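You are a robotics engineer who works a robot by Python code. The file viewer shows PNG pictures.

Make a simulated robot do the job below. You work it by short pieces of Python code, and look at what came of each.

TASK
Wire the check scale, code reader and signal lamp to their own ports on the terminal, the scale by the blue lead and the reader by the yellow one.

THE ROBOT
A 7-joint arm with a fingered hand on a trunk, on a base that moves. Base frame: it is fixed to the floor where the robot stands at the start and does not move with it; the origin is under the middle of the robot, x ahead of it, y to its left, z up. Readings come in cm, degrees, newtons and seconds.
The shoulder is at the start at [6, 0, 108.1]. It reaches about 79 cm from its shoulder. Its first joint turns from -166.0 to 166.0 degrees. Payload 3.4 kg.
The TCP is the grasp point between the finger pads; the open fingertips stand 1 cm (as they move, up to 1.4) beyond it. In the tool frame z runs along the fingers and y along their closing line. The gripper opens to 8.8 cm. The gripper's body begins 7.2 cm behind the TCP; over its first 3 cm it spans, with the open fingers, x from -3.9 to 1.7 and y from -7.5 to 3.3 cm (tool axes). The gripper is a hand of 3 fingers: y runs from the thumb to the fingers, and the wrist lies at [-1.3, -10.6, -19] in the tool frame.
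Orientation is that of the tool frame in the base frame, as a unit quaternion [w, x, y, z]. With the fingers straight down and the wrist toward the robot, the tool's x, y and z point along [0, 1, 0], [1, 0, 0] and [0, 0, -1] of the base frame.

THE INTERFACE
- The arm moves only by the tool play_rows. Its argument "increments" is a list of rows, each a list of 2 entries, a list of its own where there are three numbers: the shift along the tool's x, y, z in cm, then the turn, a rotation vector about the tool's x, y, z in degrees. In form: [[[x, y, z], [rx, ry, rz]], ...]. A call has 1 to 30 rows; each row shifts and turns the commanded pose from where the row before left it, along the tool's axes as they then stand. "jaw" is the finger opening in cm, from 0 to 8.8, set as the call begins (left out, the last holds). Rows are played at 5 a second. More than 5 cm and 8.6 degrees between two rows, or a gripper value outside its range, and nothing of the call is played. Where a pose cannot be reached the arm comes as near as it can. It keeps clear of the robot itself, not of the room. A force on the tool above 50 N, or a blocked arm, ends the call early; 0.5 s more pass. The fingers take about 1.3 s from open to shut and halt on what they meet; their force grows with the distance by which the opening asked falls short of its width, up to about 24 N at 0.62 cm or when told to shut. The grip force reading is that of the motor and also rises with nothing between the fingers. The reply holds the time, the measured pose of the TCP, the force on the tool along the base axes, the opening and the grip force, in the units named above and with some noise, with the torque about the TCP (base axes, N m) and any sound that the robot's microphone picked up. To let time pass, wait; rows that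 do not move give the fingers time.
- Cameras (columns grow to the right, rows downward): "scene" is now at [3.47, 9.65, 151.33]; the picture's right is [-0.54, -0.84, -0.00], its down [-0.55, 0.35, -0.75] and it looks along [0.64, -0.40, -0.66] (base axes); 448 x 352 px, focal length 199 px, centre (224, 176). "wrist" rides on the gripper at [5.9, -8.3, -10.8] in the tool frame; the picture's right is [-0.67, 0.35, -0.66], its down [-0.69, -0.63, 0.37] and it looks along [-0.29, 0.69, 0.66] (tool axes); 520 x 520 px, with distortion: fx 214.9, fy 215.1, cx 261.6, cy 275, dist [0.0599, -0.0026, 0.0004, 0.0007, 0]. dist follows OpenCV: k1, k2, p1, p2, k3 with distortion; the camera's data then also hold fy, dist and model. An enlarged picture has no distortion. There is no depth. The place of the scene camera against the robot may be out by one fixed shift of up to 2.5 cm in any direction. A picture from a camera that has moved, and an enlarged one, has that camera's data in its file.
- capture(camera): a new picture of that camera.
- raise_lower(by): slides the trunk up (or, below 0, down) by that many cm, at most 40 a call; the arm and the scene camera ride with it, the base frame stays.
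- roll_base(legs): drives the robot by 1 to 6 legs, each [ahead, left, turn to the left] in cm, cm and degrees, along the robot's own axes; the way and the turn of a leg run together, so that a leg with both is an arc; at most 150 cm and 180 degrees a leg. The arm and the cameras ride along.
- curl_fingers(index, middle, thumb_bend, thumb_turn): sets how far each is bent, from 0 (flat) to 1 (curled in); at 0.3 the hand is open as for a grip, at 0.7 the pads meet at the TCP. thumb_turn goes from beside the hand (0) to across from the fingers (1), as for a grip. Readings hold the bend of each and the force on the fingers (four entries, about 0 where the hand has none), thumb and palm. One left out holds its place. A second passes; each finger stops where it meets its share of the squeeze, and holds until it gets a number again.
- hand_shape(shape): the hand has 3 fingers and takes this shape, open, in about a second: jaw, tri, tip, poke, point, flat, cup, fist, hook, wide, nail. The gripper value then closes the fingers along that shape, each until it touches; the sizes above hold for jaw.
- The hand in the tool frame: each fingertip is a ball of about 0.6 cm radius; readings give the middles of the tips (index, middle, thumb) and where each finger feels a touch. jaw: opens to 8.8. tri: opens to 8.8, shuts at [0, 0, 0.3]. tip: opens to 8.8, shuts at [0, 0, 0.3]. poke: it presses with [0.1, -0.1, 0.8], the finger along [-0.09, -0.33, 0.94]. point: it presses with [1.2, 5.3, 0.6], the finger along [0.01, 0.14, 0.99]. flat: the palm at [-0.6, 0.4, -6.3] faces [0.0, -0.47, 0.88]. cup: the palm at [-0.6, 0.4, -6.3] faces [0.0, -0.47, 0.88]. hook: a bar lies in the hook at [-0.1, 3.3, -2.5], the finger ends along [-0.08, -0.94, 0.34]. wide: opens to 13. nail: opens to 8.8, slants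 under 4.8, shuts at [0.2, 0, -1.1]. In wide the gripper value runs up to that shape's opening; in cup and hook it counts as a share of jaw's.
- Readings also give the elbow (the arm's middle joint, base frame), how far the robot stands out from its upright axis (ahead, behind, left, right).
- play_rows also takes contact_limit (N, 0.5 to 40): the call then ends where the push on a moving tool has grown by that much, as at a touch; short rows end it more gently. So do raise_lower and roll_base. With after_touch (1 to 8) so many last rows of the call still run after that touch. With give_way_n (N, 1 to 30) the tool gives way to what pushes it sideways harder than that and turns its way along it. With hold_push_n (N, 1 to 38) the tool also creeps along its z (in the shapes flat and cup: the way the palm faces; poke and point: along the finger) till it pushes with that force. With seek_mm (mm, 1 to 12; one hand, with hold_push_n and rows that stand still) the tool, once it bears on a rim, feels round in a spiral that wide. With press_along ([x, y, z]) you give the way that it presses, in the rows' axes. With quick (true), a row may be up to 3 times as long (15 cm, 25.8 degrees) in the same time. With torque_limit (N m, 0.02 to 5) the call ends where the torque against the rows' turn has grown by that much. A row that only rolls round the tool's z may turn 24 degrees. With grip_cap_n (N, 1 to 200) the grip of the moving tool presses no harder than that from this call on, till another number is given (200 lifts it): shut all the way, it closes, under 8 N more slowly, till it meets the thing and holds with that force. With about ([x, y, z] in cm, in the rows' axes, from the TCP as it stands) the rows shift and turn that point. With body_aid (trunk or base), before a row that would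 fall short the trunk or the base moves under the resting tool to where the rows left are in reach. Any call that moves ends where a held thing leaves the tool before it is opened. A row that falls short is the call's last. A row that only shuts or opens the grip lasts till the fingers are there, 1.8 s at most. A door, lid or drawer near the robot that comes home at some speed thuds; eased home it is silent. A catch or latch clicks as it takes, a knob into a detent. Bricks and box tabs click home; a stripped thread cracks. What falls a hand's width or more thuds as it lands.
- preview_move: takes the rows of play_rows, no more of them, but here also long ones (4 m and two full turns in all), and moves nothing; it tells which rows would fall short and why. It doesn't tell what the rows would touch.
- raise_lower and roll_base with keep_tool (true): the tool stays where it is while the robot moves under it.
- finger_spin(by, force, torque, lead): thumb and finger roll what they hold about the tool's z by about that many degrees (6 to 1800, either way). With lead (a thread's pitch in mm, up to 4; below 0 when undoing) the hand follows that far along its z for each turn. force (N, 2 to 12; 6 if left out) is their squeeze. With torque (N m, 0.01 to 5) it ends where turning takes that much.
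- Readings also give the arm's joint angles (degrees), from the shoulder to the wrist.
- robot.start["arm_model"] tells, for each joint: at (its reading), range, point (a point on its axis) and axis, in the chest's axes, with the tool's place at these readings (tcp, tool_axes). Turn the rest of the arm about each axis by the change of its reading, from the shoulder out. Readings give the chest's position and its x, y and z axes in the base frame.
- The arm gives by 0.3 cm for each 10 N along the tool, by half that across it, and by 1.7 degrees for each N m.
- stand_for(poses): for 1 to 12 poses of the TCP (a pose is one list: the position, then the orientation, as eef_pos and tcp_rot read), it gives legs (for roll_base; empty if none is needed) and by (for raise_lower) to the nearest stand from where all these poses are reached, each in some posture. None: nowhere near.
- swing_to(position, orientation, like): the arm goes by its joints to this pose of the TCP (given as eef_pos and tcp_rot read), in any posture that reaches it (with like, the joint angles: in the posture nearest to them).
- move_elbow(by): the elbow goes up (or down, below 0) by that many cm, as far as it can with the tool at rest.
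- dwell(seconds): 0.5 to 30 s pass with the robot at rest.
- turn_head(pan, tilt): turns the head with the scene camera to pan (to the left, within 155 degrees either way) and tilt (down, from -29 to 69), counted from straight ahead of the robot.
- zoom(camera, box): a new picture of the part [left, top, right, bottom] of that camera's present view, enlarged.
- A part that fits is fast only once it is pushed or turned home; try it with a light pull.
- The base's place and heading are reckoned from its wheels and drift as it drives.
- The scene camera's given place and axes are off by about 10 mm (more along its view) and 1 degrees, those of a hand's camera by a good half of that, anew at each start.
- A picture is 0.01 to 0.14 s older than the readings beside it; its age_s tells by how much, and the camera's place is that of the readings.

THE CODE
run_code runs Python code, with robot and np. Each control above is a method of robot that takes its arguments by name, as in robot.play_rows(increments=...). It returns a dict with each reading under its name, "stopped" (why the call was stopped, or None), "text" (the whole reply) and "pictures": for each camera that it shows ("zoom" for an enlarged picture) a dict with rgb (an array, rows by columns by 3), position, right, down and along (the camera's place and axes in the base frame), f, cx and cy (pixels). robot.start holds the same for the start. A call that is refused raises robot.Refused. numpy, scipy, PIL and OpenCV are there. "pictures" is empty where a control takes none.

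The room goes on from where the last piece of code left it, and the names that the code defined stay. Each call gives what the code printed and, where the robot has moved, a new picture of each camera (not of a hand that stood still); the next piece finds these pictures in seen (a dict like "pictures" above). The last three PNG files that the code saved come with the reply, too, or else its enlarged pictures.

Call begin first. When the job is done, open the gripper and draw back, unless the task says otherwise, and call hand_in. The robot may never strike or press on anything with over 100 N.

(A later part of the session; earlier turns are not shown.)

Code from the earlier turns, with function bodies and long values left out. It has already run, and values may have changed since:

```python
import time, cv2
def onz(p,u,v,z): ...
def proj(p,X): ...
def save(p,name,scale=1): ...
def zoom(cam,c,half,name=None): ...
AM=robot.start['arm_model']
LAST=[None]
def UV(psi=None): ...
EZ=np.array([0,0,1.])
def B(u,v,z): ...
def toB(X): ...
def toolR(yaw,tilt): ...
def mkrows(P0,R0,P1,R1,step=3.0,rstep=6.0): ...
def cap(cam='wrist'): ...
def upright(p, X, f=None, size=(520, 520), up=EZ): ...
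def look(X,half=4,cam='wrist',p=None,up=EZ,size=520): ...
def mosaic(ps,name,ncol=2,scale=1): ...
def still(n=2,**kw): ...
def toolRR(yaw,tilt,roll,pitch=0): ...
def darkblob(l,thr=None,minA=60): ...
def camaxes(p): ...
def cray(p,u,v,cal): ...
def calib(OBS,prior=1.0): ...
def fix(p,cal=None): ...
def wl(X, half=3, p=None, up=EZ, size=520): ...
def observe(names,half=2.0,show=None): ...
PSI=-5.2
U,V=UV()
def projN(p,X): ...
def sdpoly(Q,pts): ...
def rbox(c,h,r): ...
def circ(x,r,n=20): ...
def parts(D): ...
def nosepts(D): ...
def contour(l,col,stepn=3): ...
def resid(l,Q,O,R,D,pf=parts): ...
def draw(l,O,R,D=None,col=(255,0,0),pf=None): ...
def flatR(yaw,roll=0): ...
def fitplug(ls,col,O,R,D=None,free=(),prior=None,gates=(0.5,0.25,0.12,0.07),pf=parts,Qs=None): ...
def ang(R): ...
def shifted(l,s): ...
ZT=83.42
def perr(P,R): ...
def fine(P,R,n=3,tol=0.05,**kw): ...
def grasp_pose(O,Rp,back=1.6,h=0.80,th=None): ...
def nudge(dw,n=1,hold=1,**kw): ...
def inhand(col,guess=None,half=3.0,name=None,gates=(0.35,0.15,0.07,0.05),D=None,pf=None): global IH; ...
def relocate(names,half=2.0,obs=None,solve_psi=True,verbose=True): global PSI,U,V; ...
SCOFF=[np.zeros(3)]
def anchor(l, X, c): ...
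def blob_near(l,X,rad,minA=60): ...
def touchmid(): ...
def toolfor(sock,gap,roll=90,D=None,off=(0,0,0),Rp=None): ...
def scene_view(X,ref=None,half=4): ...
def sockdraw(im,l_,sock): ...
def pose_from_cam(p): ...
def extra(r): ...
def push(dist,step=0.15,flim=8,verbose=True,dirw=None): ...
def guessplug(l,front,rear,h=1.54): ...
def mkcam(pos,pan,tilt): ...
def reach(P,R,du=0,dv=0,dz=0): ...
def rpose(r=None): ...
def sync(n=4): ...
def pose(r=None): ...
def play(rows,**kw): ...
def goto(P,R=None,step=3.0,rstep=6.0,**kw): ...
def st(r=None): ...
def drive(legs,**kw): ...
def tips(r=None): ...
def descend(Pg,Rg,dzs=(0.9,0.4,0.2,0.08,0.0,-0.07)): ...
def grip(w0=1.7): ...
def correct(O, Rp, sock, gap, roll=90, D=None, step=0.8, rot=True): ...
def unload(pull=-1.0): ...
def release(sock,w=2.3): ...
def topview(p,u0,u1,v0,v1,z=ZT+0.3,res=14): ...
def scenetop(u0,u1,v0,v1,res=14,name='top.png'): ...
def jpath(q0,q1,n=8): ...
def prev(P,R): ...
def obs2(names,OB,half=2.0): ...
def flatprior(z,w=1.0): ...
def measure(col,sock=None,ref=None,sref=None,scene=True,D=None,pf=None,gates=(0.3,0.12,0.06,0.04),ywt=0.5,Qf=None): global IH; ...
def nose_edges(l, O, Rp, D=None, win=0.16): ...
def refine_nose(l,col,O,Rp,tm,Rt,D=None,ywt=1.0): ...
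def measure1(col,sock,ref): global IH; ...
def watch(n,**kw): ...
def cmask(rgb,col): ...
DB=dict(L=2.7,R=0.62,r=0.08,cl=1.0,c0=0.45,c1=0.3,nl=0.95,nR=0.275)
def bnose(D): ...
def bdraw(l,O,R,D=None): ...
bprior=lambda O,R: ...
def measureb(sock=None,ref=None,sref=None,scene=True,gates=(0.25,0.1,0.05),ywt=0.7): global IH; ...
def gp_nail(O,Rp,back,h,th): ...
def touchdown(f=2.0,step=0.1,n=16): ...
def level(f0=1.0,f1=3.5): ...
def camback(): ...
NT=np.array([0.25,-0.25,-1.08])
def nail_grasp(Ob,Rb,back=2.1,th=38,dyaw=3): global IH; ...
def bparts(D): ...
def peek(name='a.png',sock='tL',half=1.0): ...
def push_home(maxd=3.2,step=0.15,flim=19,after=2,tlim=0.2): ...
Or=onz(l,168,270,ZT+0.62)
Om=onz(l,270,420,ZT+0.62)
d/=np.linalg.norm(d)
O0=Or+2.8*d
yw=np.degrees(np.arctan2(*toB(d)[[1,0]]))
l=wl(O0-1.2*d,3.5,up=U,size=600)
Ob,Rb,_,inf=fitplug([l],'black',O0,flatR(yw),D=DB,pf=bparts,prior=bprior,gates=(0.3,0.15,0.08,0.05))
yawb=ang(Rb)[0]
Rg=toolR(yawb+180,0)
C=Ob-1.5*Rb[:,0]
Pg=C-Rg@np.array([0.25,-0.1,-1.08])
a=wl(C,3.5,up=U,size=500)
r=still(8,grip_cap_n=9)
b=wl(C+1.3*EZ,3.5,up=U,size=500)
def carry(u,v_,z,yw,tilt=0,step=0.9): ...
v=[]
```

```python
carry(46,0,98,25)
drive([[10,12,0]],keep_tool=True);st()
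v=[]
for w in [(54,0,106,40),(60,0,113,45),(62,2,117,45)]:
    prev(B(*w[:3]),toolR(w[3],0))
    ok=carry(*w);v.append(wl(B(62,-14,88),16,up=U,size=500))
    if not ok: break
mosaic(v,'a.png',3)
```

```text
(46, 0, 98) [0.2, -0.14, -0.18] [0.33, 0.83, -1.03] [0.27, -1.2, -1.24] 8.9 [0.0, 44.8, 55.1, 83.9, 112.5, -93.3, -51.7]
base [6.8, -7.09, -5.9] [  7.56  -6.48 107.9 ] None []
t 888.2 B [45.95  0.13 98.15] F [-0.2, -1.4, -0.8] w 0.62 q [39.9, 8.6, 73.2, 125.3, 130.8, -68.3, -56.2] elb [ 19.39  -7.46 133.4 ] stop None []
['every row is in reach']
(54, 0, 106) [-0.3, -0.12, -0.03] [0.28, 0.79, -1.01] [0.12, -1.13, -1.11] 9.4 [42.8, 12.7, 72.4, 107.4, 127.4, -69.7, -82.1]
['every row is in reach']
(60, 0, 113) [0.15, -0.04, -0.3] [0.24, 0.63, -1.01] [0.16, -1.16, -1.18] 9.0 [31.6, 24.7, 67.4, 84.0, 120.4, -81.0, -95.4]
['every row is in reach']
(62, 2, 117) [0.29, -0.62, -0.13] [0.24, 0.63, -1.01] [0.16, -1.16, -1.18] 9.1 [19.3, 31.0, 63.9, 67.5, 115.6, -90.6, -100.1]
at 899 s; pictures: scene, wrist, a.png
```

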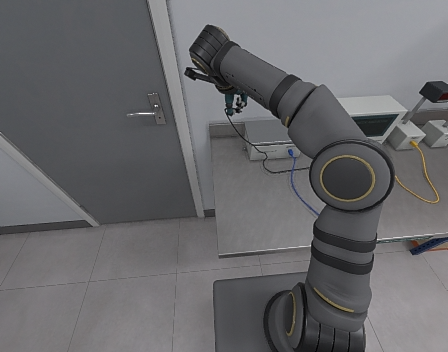

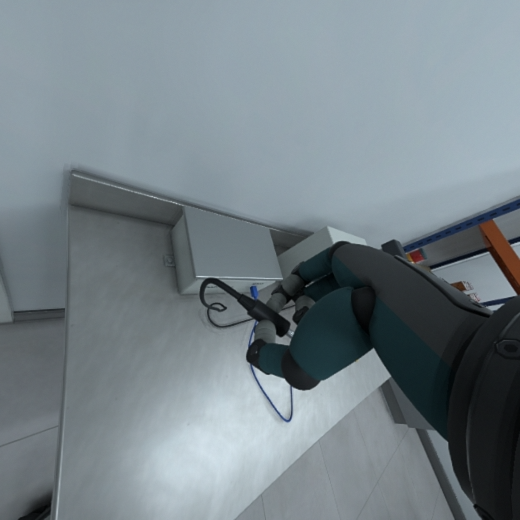

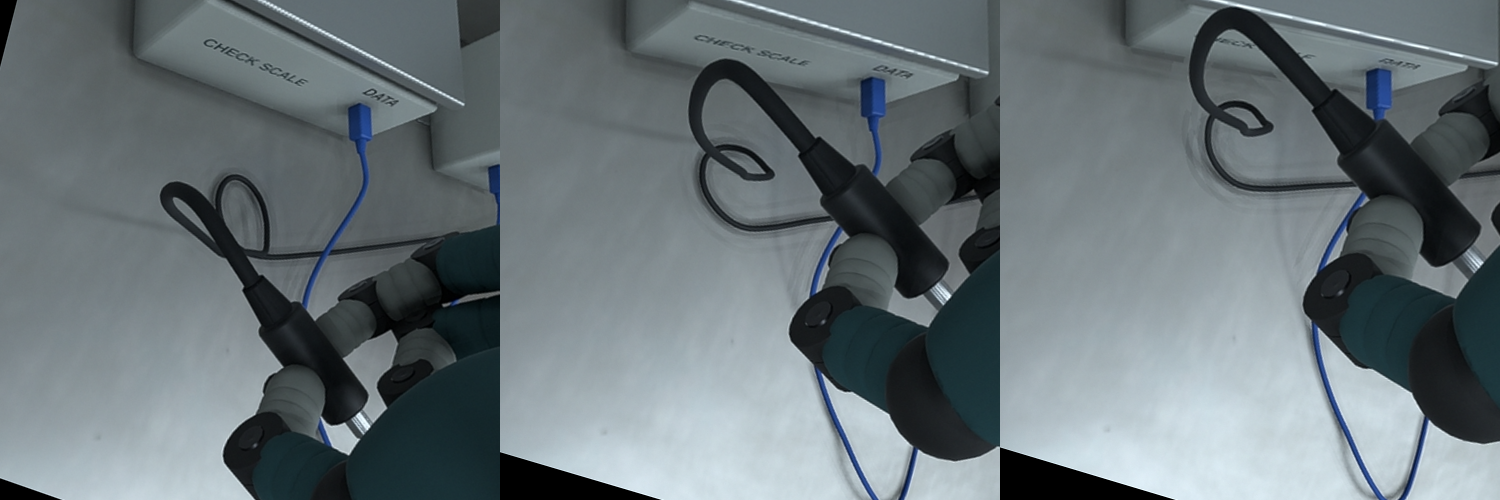

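```python
p=cap('scene');save(cv2.resize(p['rgb'],None,fx=2.5,fy=2.5,interpolation=cv2.INTER_CUBIC),'a.png')
z=scenetop(30,85,-70,15,res=11)
```

```text
at 899 s; pictures: a.png, top.png
```

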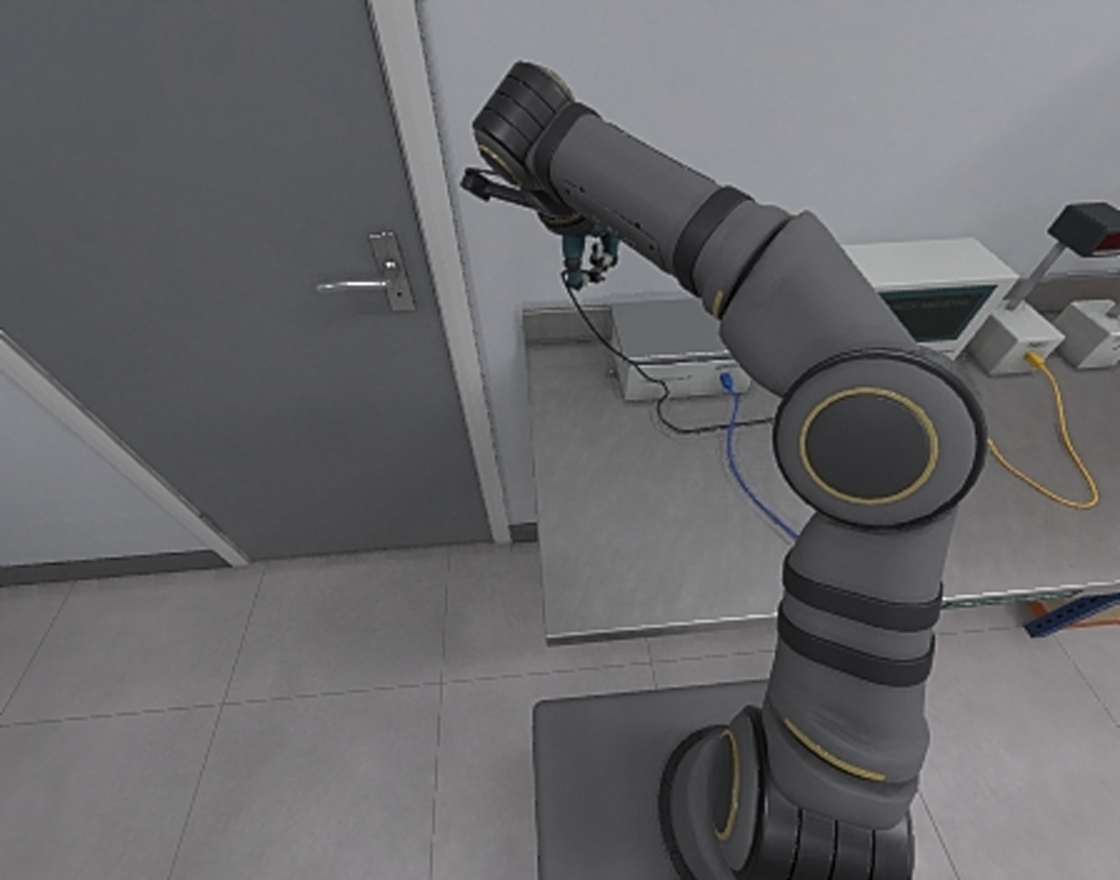

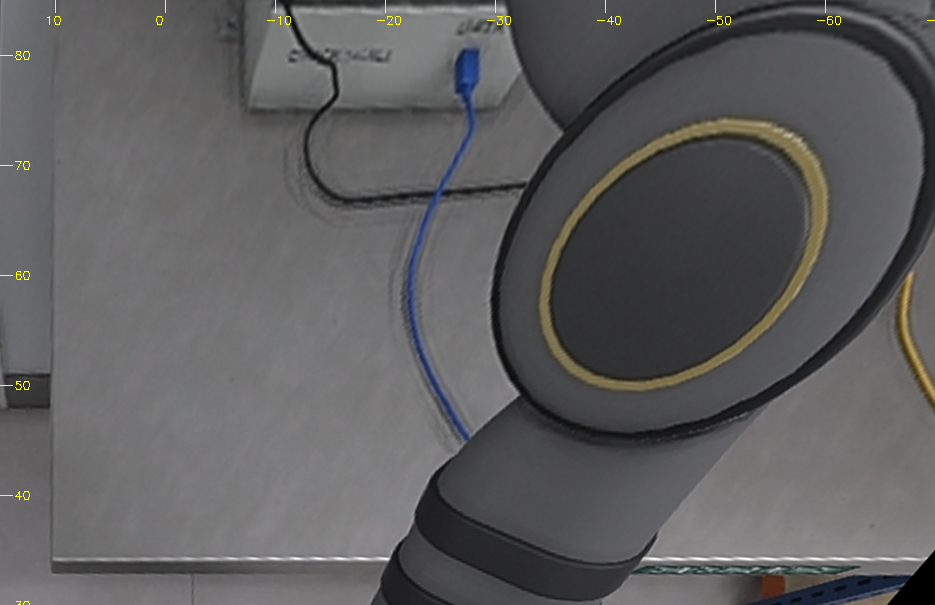

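```python
ims=[]
for a in [(56,7,115,45),(50,9,108,45)]:
    ok=carry(*a)
    p=cap('scene');ims.append(cv2.resize(p['rgb'][40:290,150:380],None,fx=3,fy=3,interpolation=cv2.INTER_CUBIC))
    if not ok: break
save(np.hstack(ims),'a.png');st()
```

```text
(56, 7, 115) [-0.4, 0.31, -0.38] [0.32, 0.77, -1.01] [0.16, -1.16, -1.18] 9.3 [21.8, 22.4, 68.7, 82.4, 122.2, -89.4, -88.9]
(50, 9, 108) [-0.35, -0.17, -0.01] [0.32, 0.77, -1.01] [0.16, -1.16, -1.18] 9.2 [30.4, 13.2, 76.1, 104.1, 128.8, -78.9, -76.2]
t 905.5 B [ 50.11   8.91 108.14] F [0.3, 0.5, 0.7] w 0.62 q [30.4, 13.2, 76.1, 104.1, 128.8, -78.9, -76.2] elb [ 21.03  -7.2  132.99] stop None []
at 906 s; pictures: scene, wrist, a.png
```

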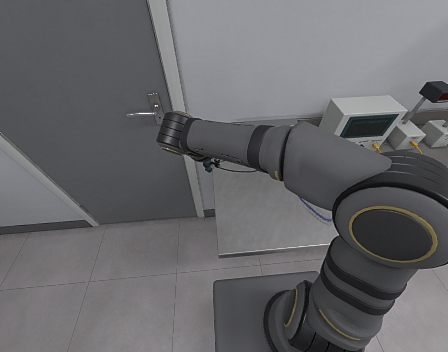

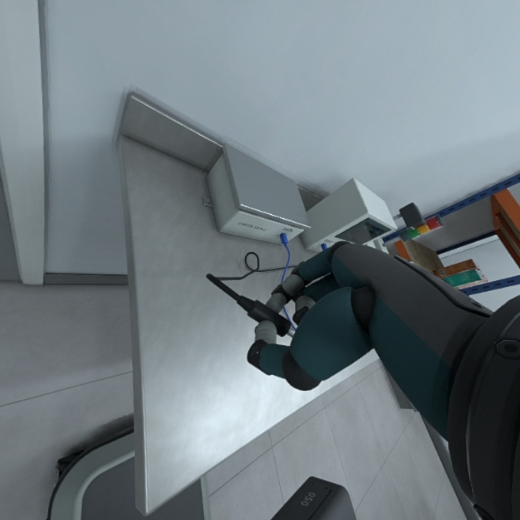

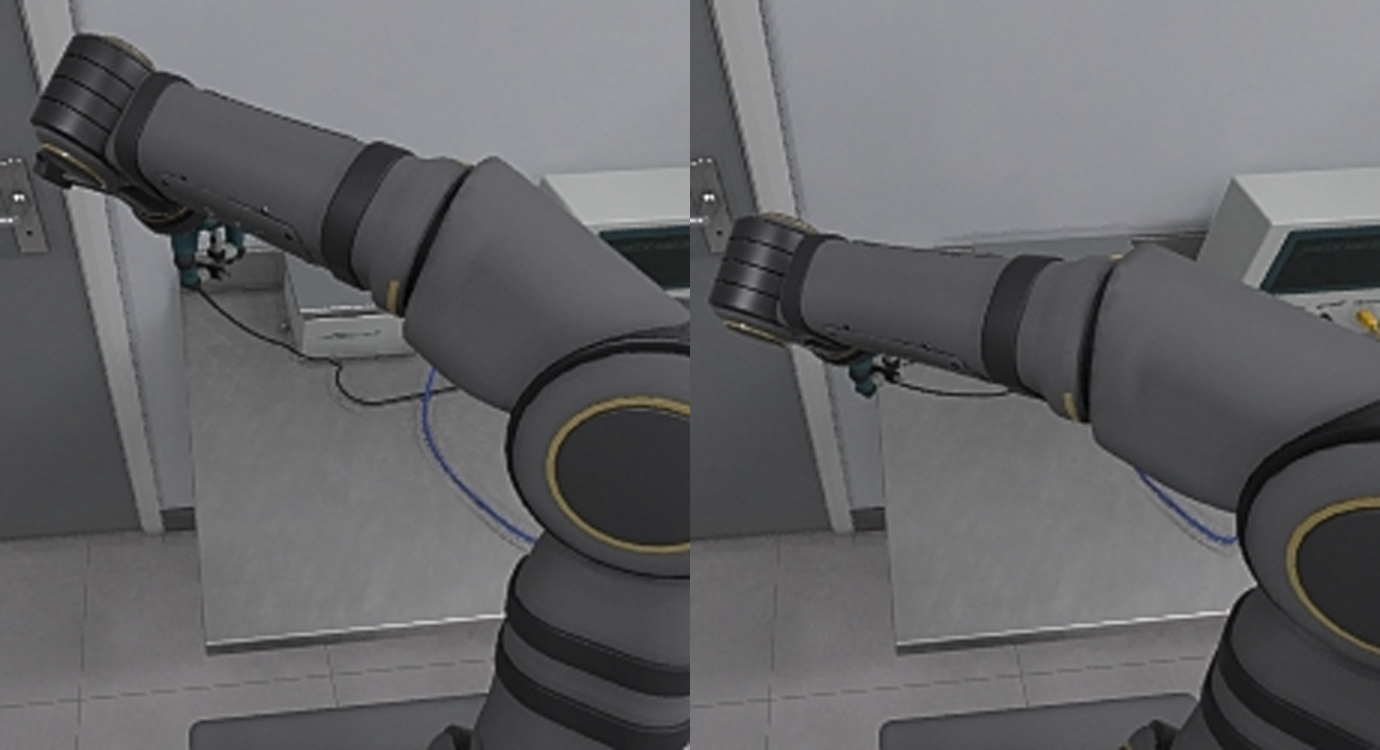

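```python
z=zoom('wrist',np.array([255,268]),45);save(z['rgb'],'a.png')
P,R=pose();print(toB(fix(cap())['position']))
```

```text
[ 48.77  19.7  119.52]
at 906 s; pictures: a.png
```

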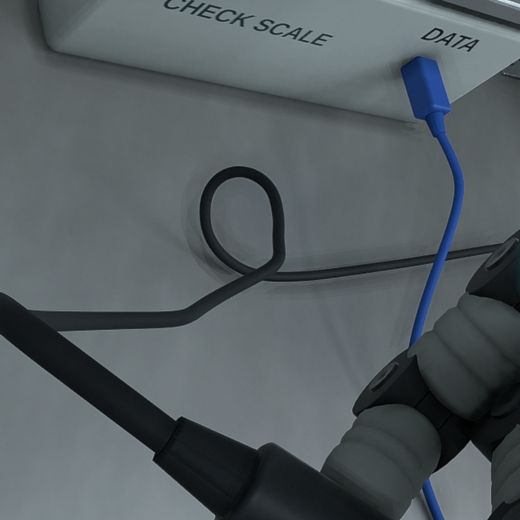

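```python
ok=carry(56,6,116,60)
print(ok)
prev(B(56,6,116),toolR(150,0))
```

```text
(56, 6, 116) [-0.21, 0.33, -0.52] [0.32, 0.77, -1.01] [0.16, -1.16, -1.18] 9.2 [39.3, 16.2, 79.2, 88.4, 128.6, -76.8, -105.7]
True
['would fall short: row 11, 12 (row 11: joint 7 at its end (1 is at the shoulder); short by 0.0 cm and 5.0 degrees; another posture of the arm reaches the last pose; with body_aid the robot looks for a place from which the rows are in reach)']
at 909 s; pictures: scene, wrist
```

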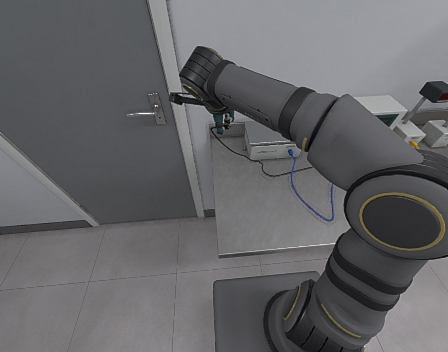

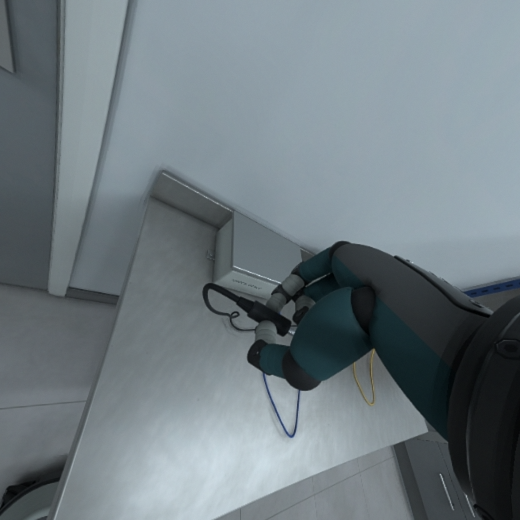

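```python
ims=[]
for a in [(56,6,116,120),(50,8,106,120)]:
    ok=carry(*a)
    p=cap('scene');z=zoom('scene',proj(p,B(62,-8,92)),55);ims.append(z['rgb'])
    if not ok: break
mosaic(ims,'a.png');st()
```

```text
(56, 6, 116) [-0.09, -0.01, -0.3] [0.39, 0.79, -0.96] [0.01, -1.03, -1.25] 8.0 [61.1, 43.9, 108.6, 93.9, 128.3, -64.0, -163.8]
(50, 8, 106) [0.19, -0.43, -0.14] [0.3, 0.71, -1.02] [0.33, -1.19, -1.18] 8.5 [73.5, 43.9, 112.3, 121.8, 120.6, -47.8, -148.0]
t 918.3 B [ 50.17   7.85 106.2 ] F [-0.6, -0.4, -0.1] w 0.62 q [73.5, 43.9, 112.3, 121.8, 120.6, -47.8, -148.0] elb [ 21.21 -22.03 127.42] stop None []
at 918 s; pictures: scene, wrist, a.png
```

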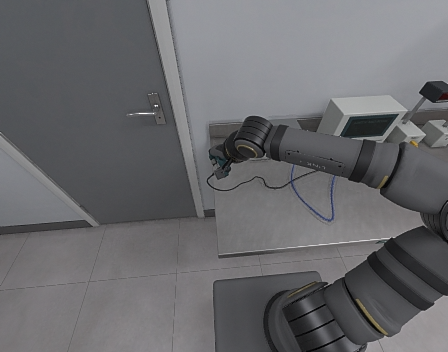

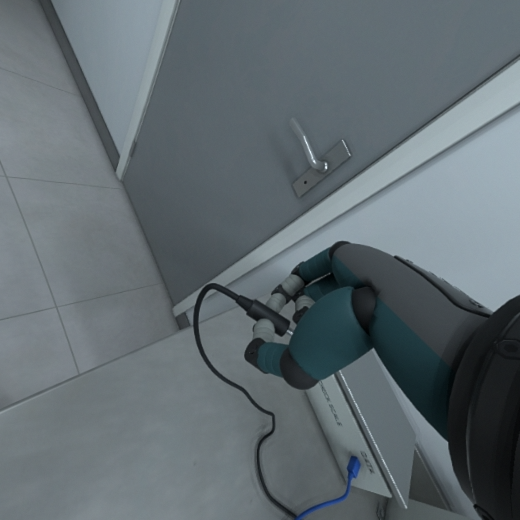

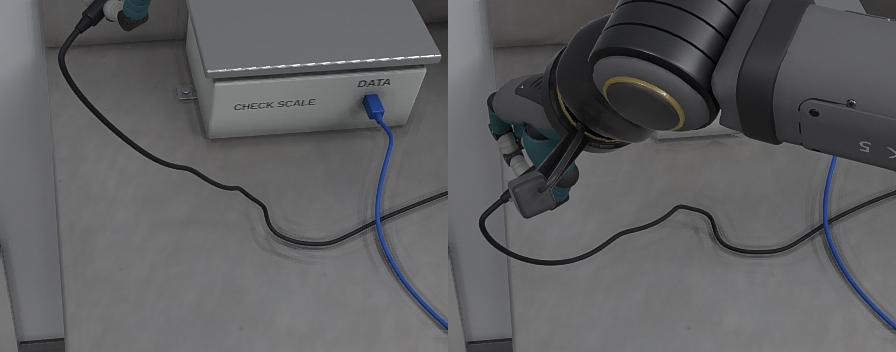

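```python
print(LAST[0]['robot x, y, heading'],PSI)
ok=carry(52,7,98,120)
drive([[-11,0,0]]);st()
r=still(2);print(r['mean force'],r['finger forces'],r['fingertips'])
```

```text
[6.79, -7.1, -5.9] -5.476398135170154
(52, 7, 98) [0.16, 0.28, -0.1] [0.33, 0.79, -0.97] [0.15, -1.23, -1.22] 8.9 [66.7, 41.5, 94.3, 126.1, 110.3, -33.4, -142.8]
base [-4.36, -5.83, -5.7] [ -3.84  -6.54 107.79] None []
t 924.3 B [40.92  6.83 98.19] F [0.4, 0.2, 0.7] w 0.61 q [66.7, 41.5, 94.3, 126.1, 110.3, -33.4, -142.8] elb [ 12.24 -20.78 127.68] stop None []
[-0.27, -0.18, -0.03] [9.0, 0.0, 0.0, 0.0, 8.9, 0.0] [[0.33, 0.79, -0.97], [-0.7, -0.16, -4.9], [0.15, -1.23, -1.22]]
at 925 s; pictures: scene, wrist
```

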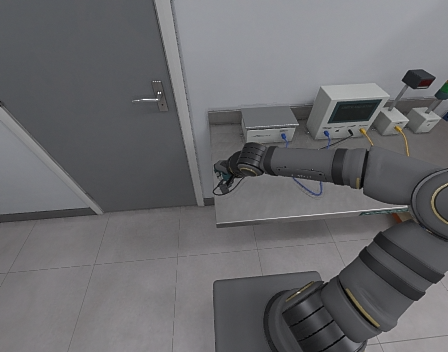

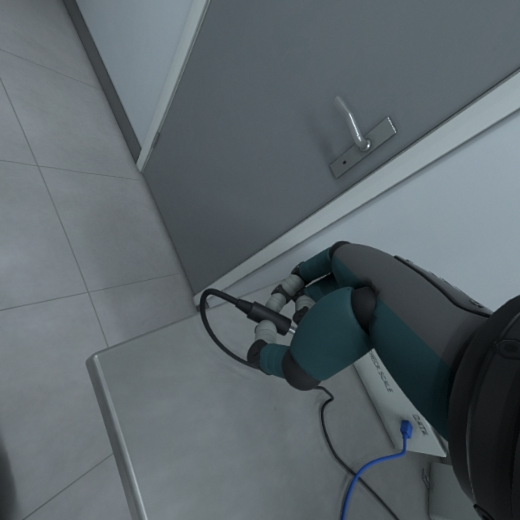

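```python
ims=[]
for a in [(39,-3,93,115),(38,-14,89,105)]:
    ok=carry(*a)
    if not ok: break
z=scenetop(28,80,-75,12,res=11);st()
```

```text
(39, -3, 93) [0.14, 0.19, 0.25] [0.25, 0.68, -1.05] [0.26, -1.24, -1.14] 8.8 [85.0, 44.6, 89.6, 136.1, 102.4, -24.4, -146.8]
(38, -14, 89) [-0.46, 0.27, 0.13] [0.34, 0.75, -0.99] [0.17, -1.18, -1.12] 8.5 [96.8, 48.8, 78.9, 135.6, 96.5, -19.5, -153.1]
t 932.5 B [ 38.   -13.94  88.98] F [0.4, -0.6, -0.4] w 0.57 q [96.8, 48.8, 78.9, 135.6, 96.5, -19.5, -153.1] elb [  3.12 -27.05 124.54] stop None []
at 933 s; pictures: scene, wrist, top.png
```

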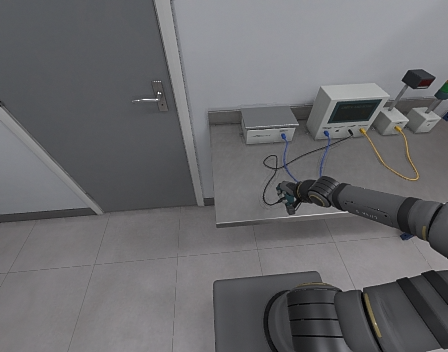

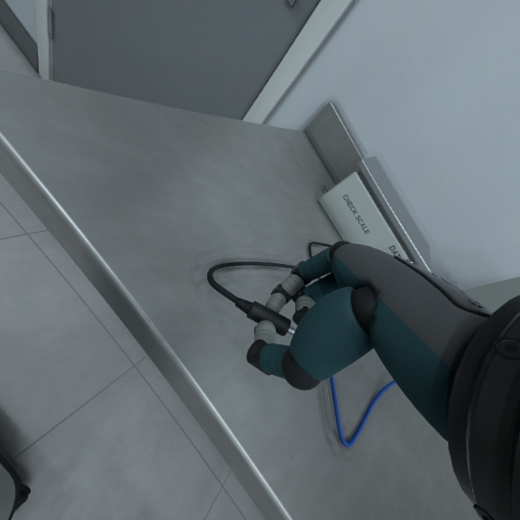

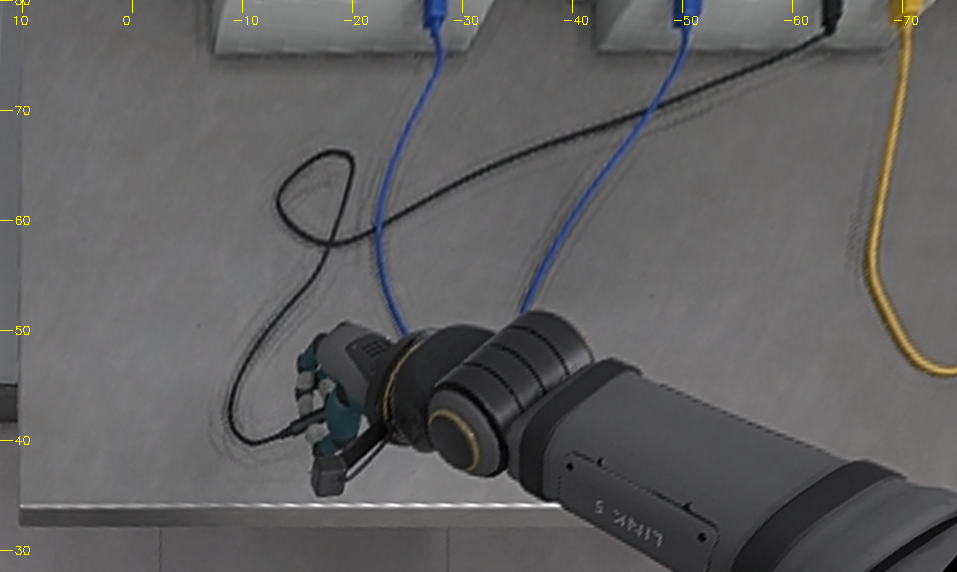

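```python
print(AM['range'])
for a in [(42,-6,93,110),(46,0,92,125)]:
    ok=carry(*a)
    if not ok: break
prev(B(46,0,85),toolR(135,0))
prev(B(46,0,85),toolR(145,0))
z=scenetop(28,80,-60,12,res=11);st()
```

```text
[[-164.0, 164.0], [-84.0, 118.0], [-147.0, 147.0], [2.0, 147.0], [-164.0, 164.0], [-115.0, 115.0], [-172.0, 172.0]]
(42, -6, 93) [-0.02, 0.16, -0.24] [0.34, 0.75, -0.99] [0.17, -1.18, -1.12] 8.6 [81.9, 46.2, 84.8, 129.9, 101.7, -26.4, -146.5]
(46, 0, 92) [0.02, 0.07, -0.02] [0.28, 0.76, -0.97] [0.25, -1.17, -1.19] 8.6 [64.2, 58.0, 79.9, 117.0, 105.2, -32.1, -163.2]
['would fall short: row 2 (row 2: joint 7 at its end (1 is at the shoulder); short by 1.3 cm and 2.0 degrees; another posture of the arm reaches the last pose; with body_aid the robot looks for a place from which the rows are in reach)']
['would fall short: row 2, 3 (row 2: joint 7 at its end (1 is at the shoulder); short by 2.0 cm and 6.0 degrees; another posture of the arm reaches the last pose; with body_aid the robot looks for a place from which the rows are in reach)']
t 938.6 B [46.08  0.04 91.86] F [0.1, -1.0, -0.4] w 0.6 q [64.2, 58.0, 79.9, 117.0, 105.2, -32.1, -163.2] elb [ 15.26 -25.35 121.58] stop None []
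at 939 s; pictures: scene, wrist, top.png
```

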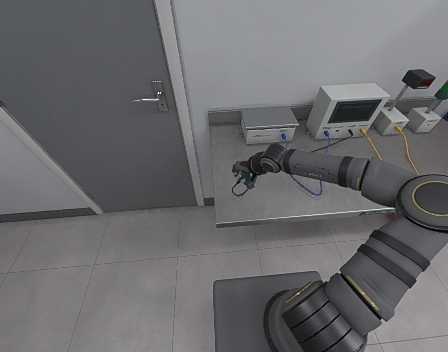

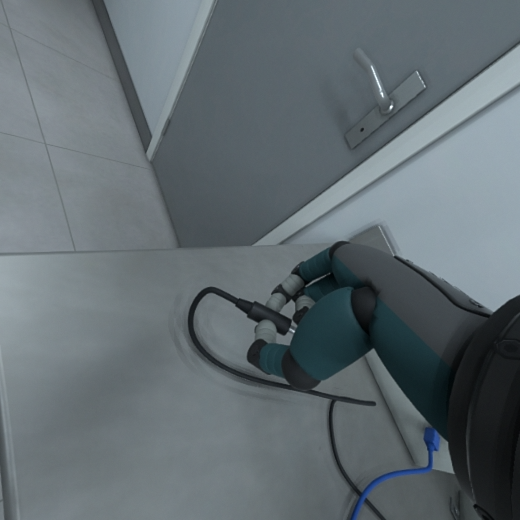

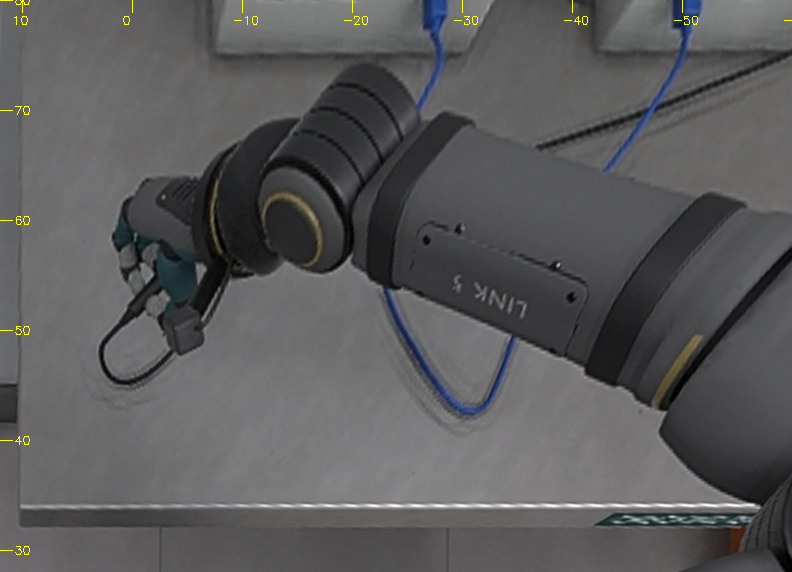

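```python
ok=carry(46,-1,88,95)
r=goto(B(46,-1,ZT+0.3),toolR(95,0),step=0.7)
r=still(2);print(r['mean force'],r['finger forces'],tips()[:,2]-ZT)
print(NT)
```

```text
(46, -1, 88) [0.17, -0.01, -0.24] [0.28, 0.76, -0.97] [0.25, -1.17, -1.19] 8.5 [51.9, 45.6, 65.3, 123.1, 72.4, -32.5, -97.1]
[-0.07, -0.08, 0.0] [9.0, 0.0, 0.0, 0.0, 9.1, 0.1] [1.28 5.21 1.54]
[ 0.25 -0.25 -1.08]
at 945 s; pictures: scene, wrist
```

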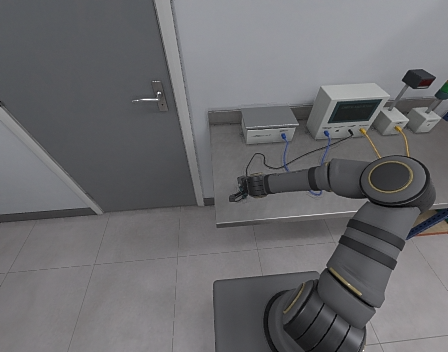

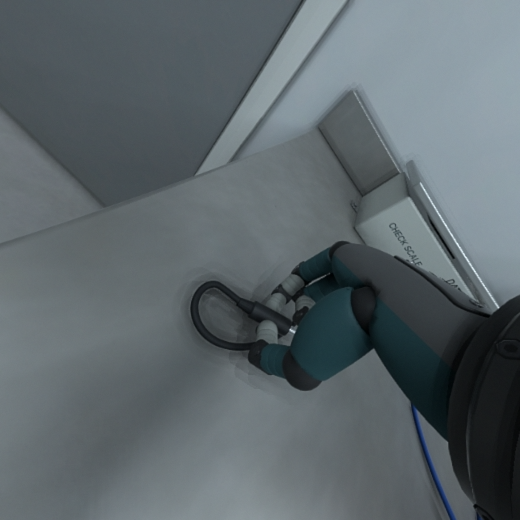

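```python
ok=carry(46,-1,89,95)
ok=carry(41,-5,90,100)
ok=carry(40,-12,87,95)
z=scenetop(28,80,-60,12,res=11);st()
```

```text
(46, -1, 89) [0.05, 0.52, -0.02] [0.28, 0.76, -0.97] [0.19, -1.23, -1.22] 8.1 [53.0, 43.7, 66.8, 123.5, 75.6, -31.9, -99.1]
(41, -5, 90) [0.24, -0.08, 0.21] [0.28, 0.76, -0.97] [0.19, -1.23, -1.22] 8.0 [71.8, 34.6, 73.8, 135.0, 76.9, -20.1, -105.5]
(40, -12, 87) [-0.02, 0.09, -0.39] [0.32, 0.67, -1.12] [0.11, -1.17, -1.16] 9.6 [80.0, 40.3, 67.7, 135.4, 63.4, -18.4, -102.2]
t 952.8 B [ 40.04 -11.9   87.03] F [-0.2, 0.4, -0.4] w 0.65 q [80.0, 40.3, 67.7, 135.4, 63.4, -18.4, -102.2] elb [  8.3  -23.72 126.94] stop None []
at 953 s; pictures: scene, wrist, top.png
```

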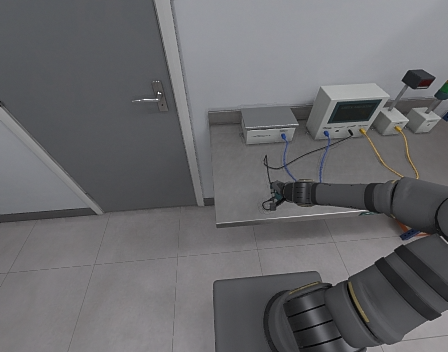

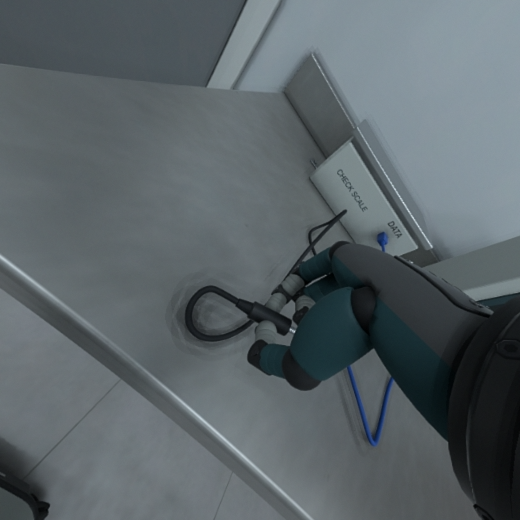

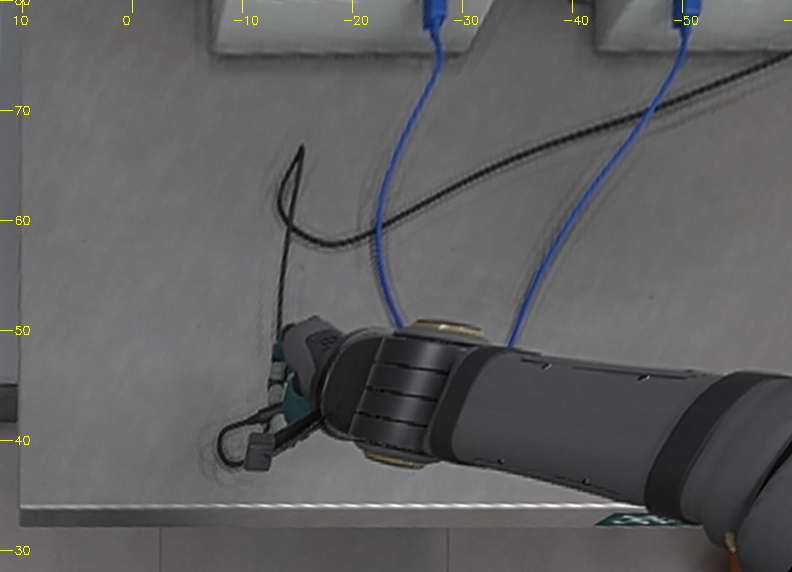

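```python
ims=[]
for a in [(43,-6,96,100),(47,4,108,110),(47,10,110,115),(46,10,101,115)]:
    ok=carry(*a)
    p=cap();ims.append(p['rgb'].copy())
    if not ok: break
mosaic(ims,'a.png');st()
```

```text
(43, -6, 96) [0.17, -0.43, -0.21] [0.32, 0.67, -1.12] [0.13, -1.18, -1.18] 9.3 [81.8, 34.3, 87.1, 128.0, 110.6, -25.3, -138.6]
(47, 4, 108) [-0.01, 0.14, -0.54] [0.33, 0.81, -1.04] [0.13, -1.18, -1.18] 8.2 [63.4, 38.0, 96.2, 104.7, 125.4, -48.3, -152.4]
(47, 10, 110) [0.07, -0.47, -0.16] [0.33, 0.81, -1.04] [0.13, -1.18, -1.18] 8.2 [50.4, 38.1, 93.2, 97.6, 125.6, -52.3, -152.4]
(46, 10, 101) [0.03, -0.26, -0.06] [0.33, 0.81, -1.04] [0.13, -1.18, -1.18] 8.2 [48.8, 37.4, 83.3, 110.6, 116.5, -37.6, -141.9]
t 968.0 B [ 46.06  10.09 100.99] F [-0.8, -0.8, -0.8] w 0.58 q [48.8, 37.4, 83.3, 110.6, 116.5, -37.6, -141.9] elb [ 15.25 -16.7  128.19] stop None []
at 968 s; pictures: scene, wrist, a.png
```

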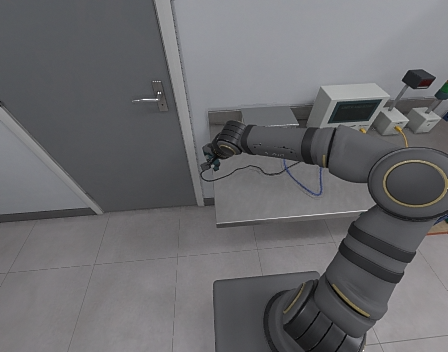

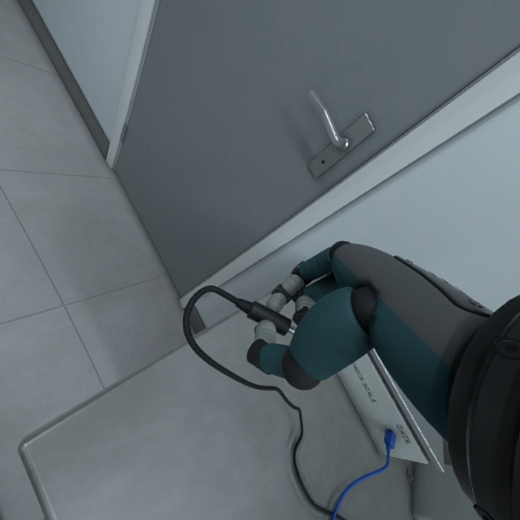

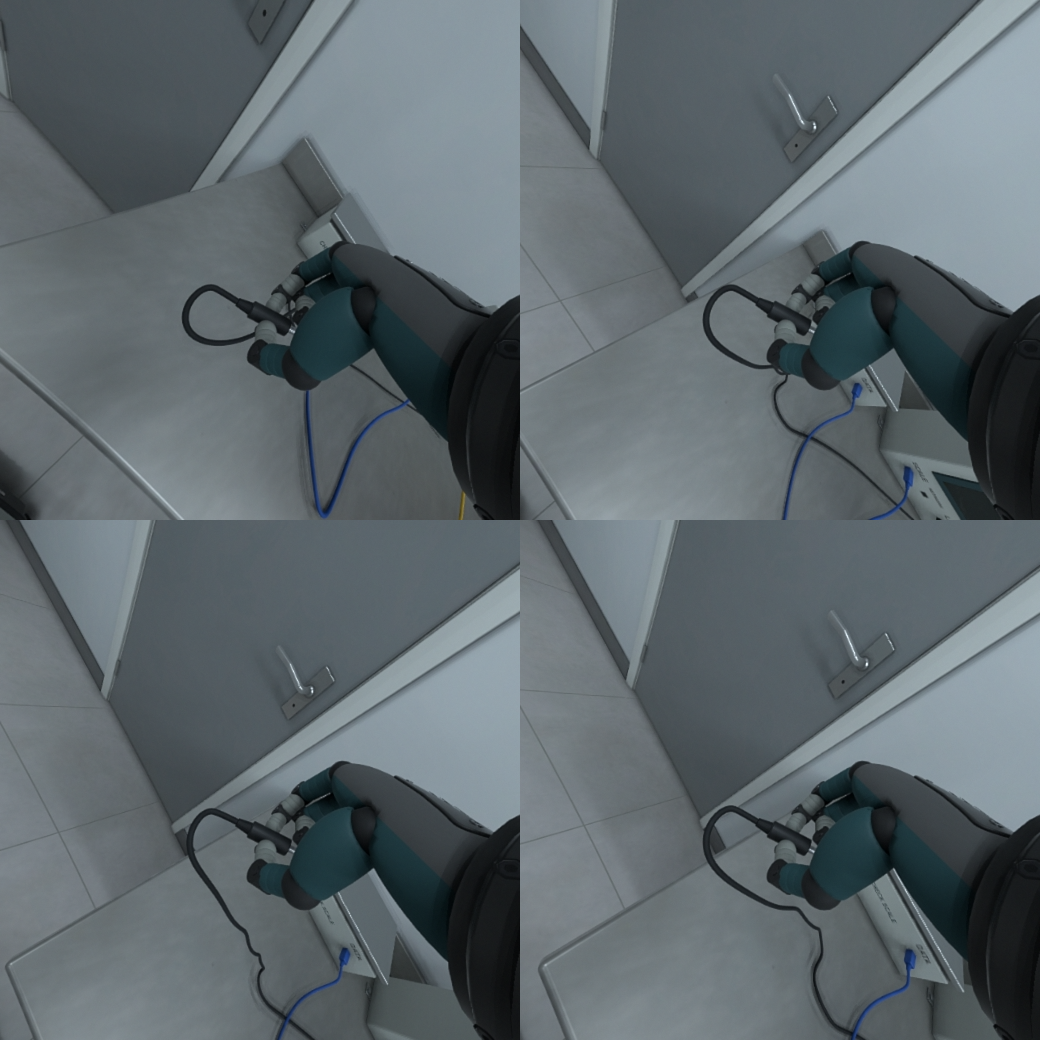

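```python
ims=[]
for a in [(40,7,98,115),(38,-3,93,112),(38,-13,89,105),(41,-16,86,105)]:
    ok=carry(*a)
    p=cap();ims.append(p['rgb'].copy())
    if not ok: break
mosaic(ims,'a.png');st()
z=scenetop(28,80,-60,12,res=11)
```

```text
(40, 7, 98) [-0.34, -0.1, 0.04] [0.4, 0.82, -0.97] [0.11, -1.24, -1.12] 8.3 [69.2, 30.6, 94.9, 129.0, 115.3, -27.5, -136.7]
(38, -3, 93) [-0.11, -0.04, -0.33] [0.4, 0.82, -0.97] [0.22, -1.19, -1.22] 8.3 [87.8, 34.7, 91.0, 138.9, 107.0, -17.8, -143.5]
(38, -13, 89) [0.26, -0.03, 0.25] [0.4, 0.82, -0.97] [0.22, -1.19, -1.22] 8.1 [93.4, 39.9, 76.2, 136.9, 99.6, -12.6, -149.9]
(41, -16, 86) [0.0, 0.21, -0.23] [0.4, 0.82, -0.97] [0.22, -1.19, -1.22] 8.2 [84.5, 48.6, 65.3, 127.1, 96.0, -13.6, -154.0]
t 980.6 B [ 40.9  -16.09  86.08] F [0.3, -0.5, 0.4] w 0.62 q [84.5, 48.6, 65.3, 127.1, 96.0, -13.6, -154.0] elb [  7.39 -26.63 123.92] stop None []
at 981 s; pictures: scene, wrist, a.png, top.png
```

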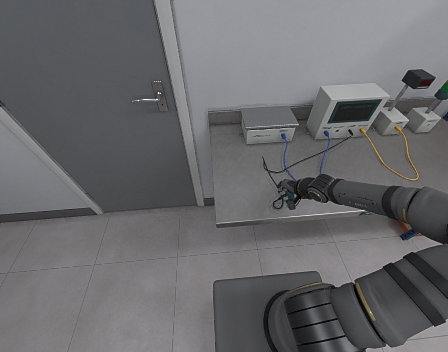

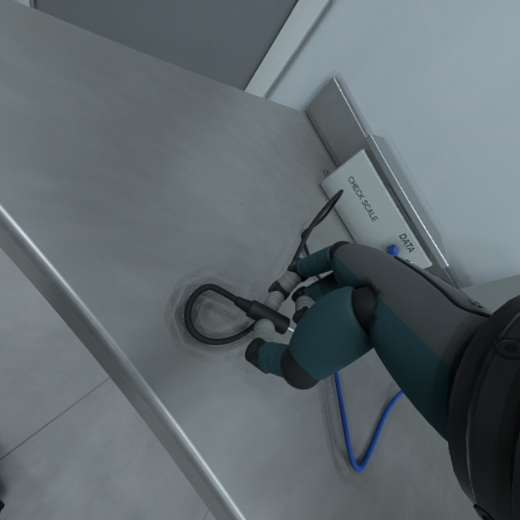

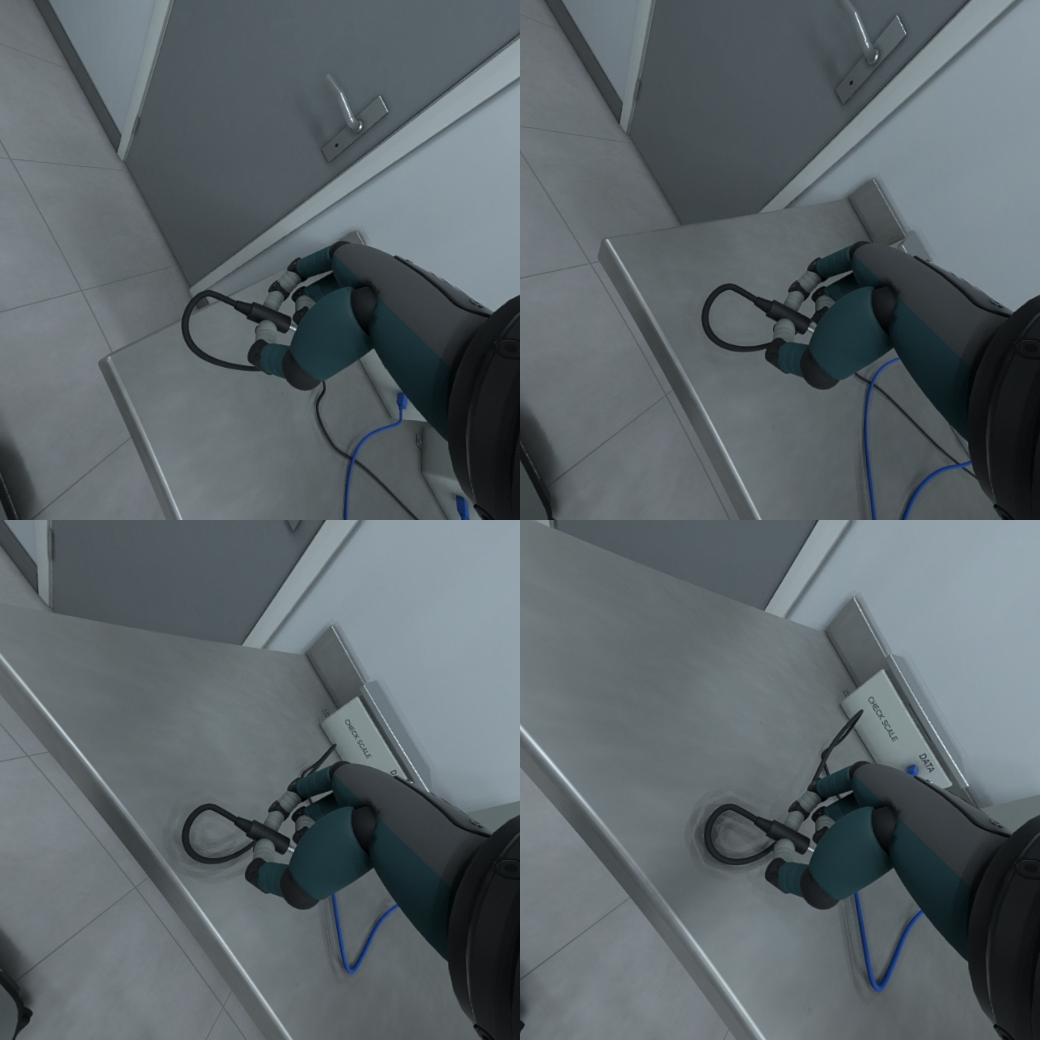

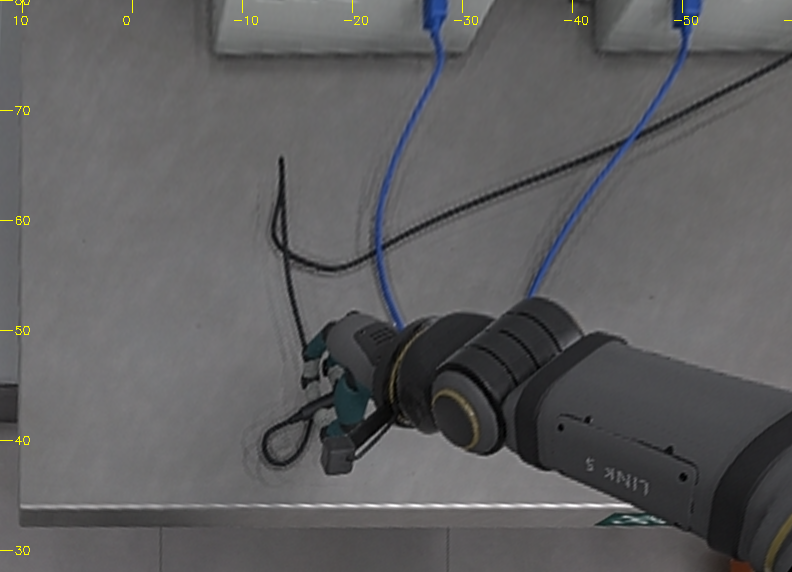

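```python
ims=[]
for a in [(42,-10,92,110),(43,1,94,122),(44,3,88,125),(47,2,85.5,125)]:
    ok=carry(*a)
    p=cap();ims.append(p['rgb'].copy())
    if not ok: break
mosaic(ims,'a.png');st()
z=scenetop(28,80,-60,12,res=11)
```

```text
(42, -10, 92) [0.12, 0.06, 0.05] [0.27, 0.79, -1.01] [0.26, -1.07, -1.16] 8.5 [85.9, 47.6, 81.7, 127.9, 108.4, -24.3, -159.6]
(43, 1, 94) [0.1, -0.14, 0.04] [0.27, 0.79, -1.01] [0.22, -1.18, -1.14] 8.5 [69.4, 46.6, 83.5, 125.1, 110.0, -26.7, -156.5]
(44, 3, 88) [-0.45, -0.38, -0.13] [0.27, 0.79, -1.01] [0.22, -1.18, -1.14] 8.5 [54.3, 47.4, 66.9, 122.2, 97.1, -17.9, -146.4]
(47, 2, 85.5) [0.11, 0.12, 0.0] [0.27, 0.79, -1.01] [0.22, -1.18, -1.14] 8.5 [49.9, 54.7, 61.9, 114.4, 96.3, -18.5, -151.4]
t 991.9 B [46.95  2.09 85.46] F [-0.1, -0.2, -0.2] w 0.57 q [49.9, 54.7, 61.9, 114.4, 96.3, -18.5, -151.4] elb [ 19.   -21.87 121.52] stop None []
at 992 s; pictures: scene, wrist, a.png, top.png
```

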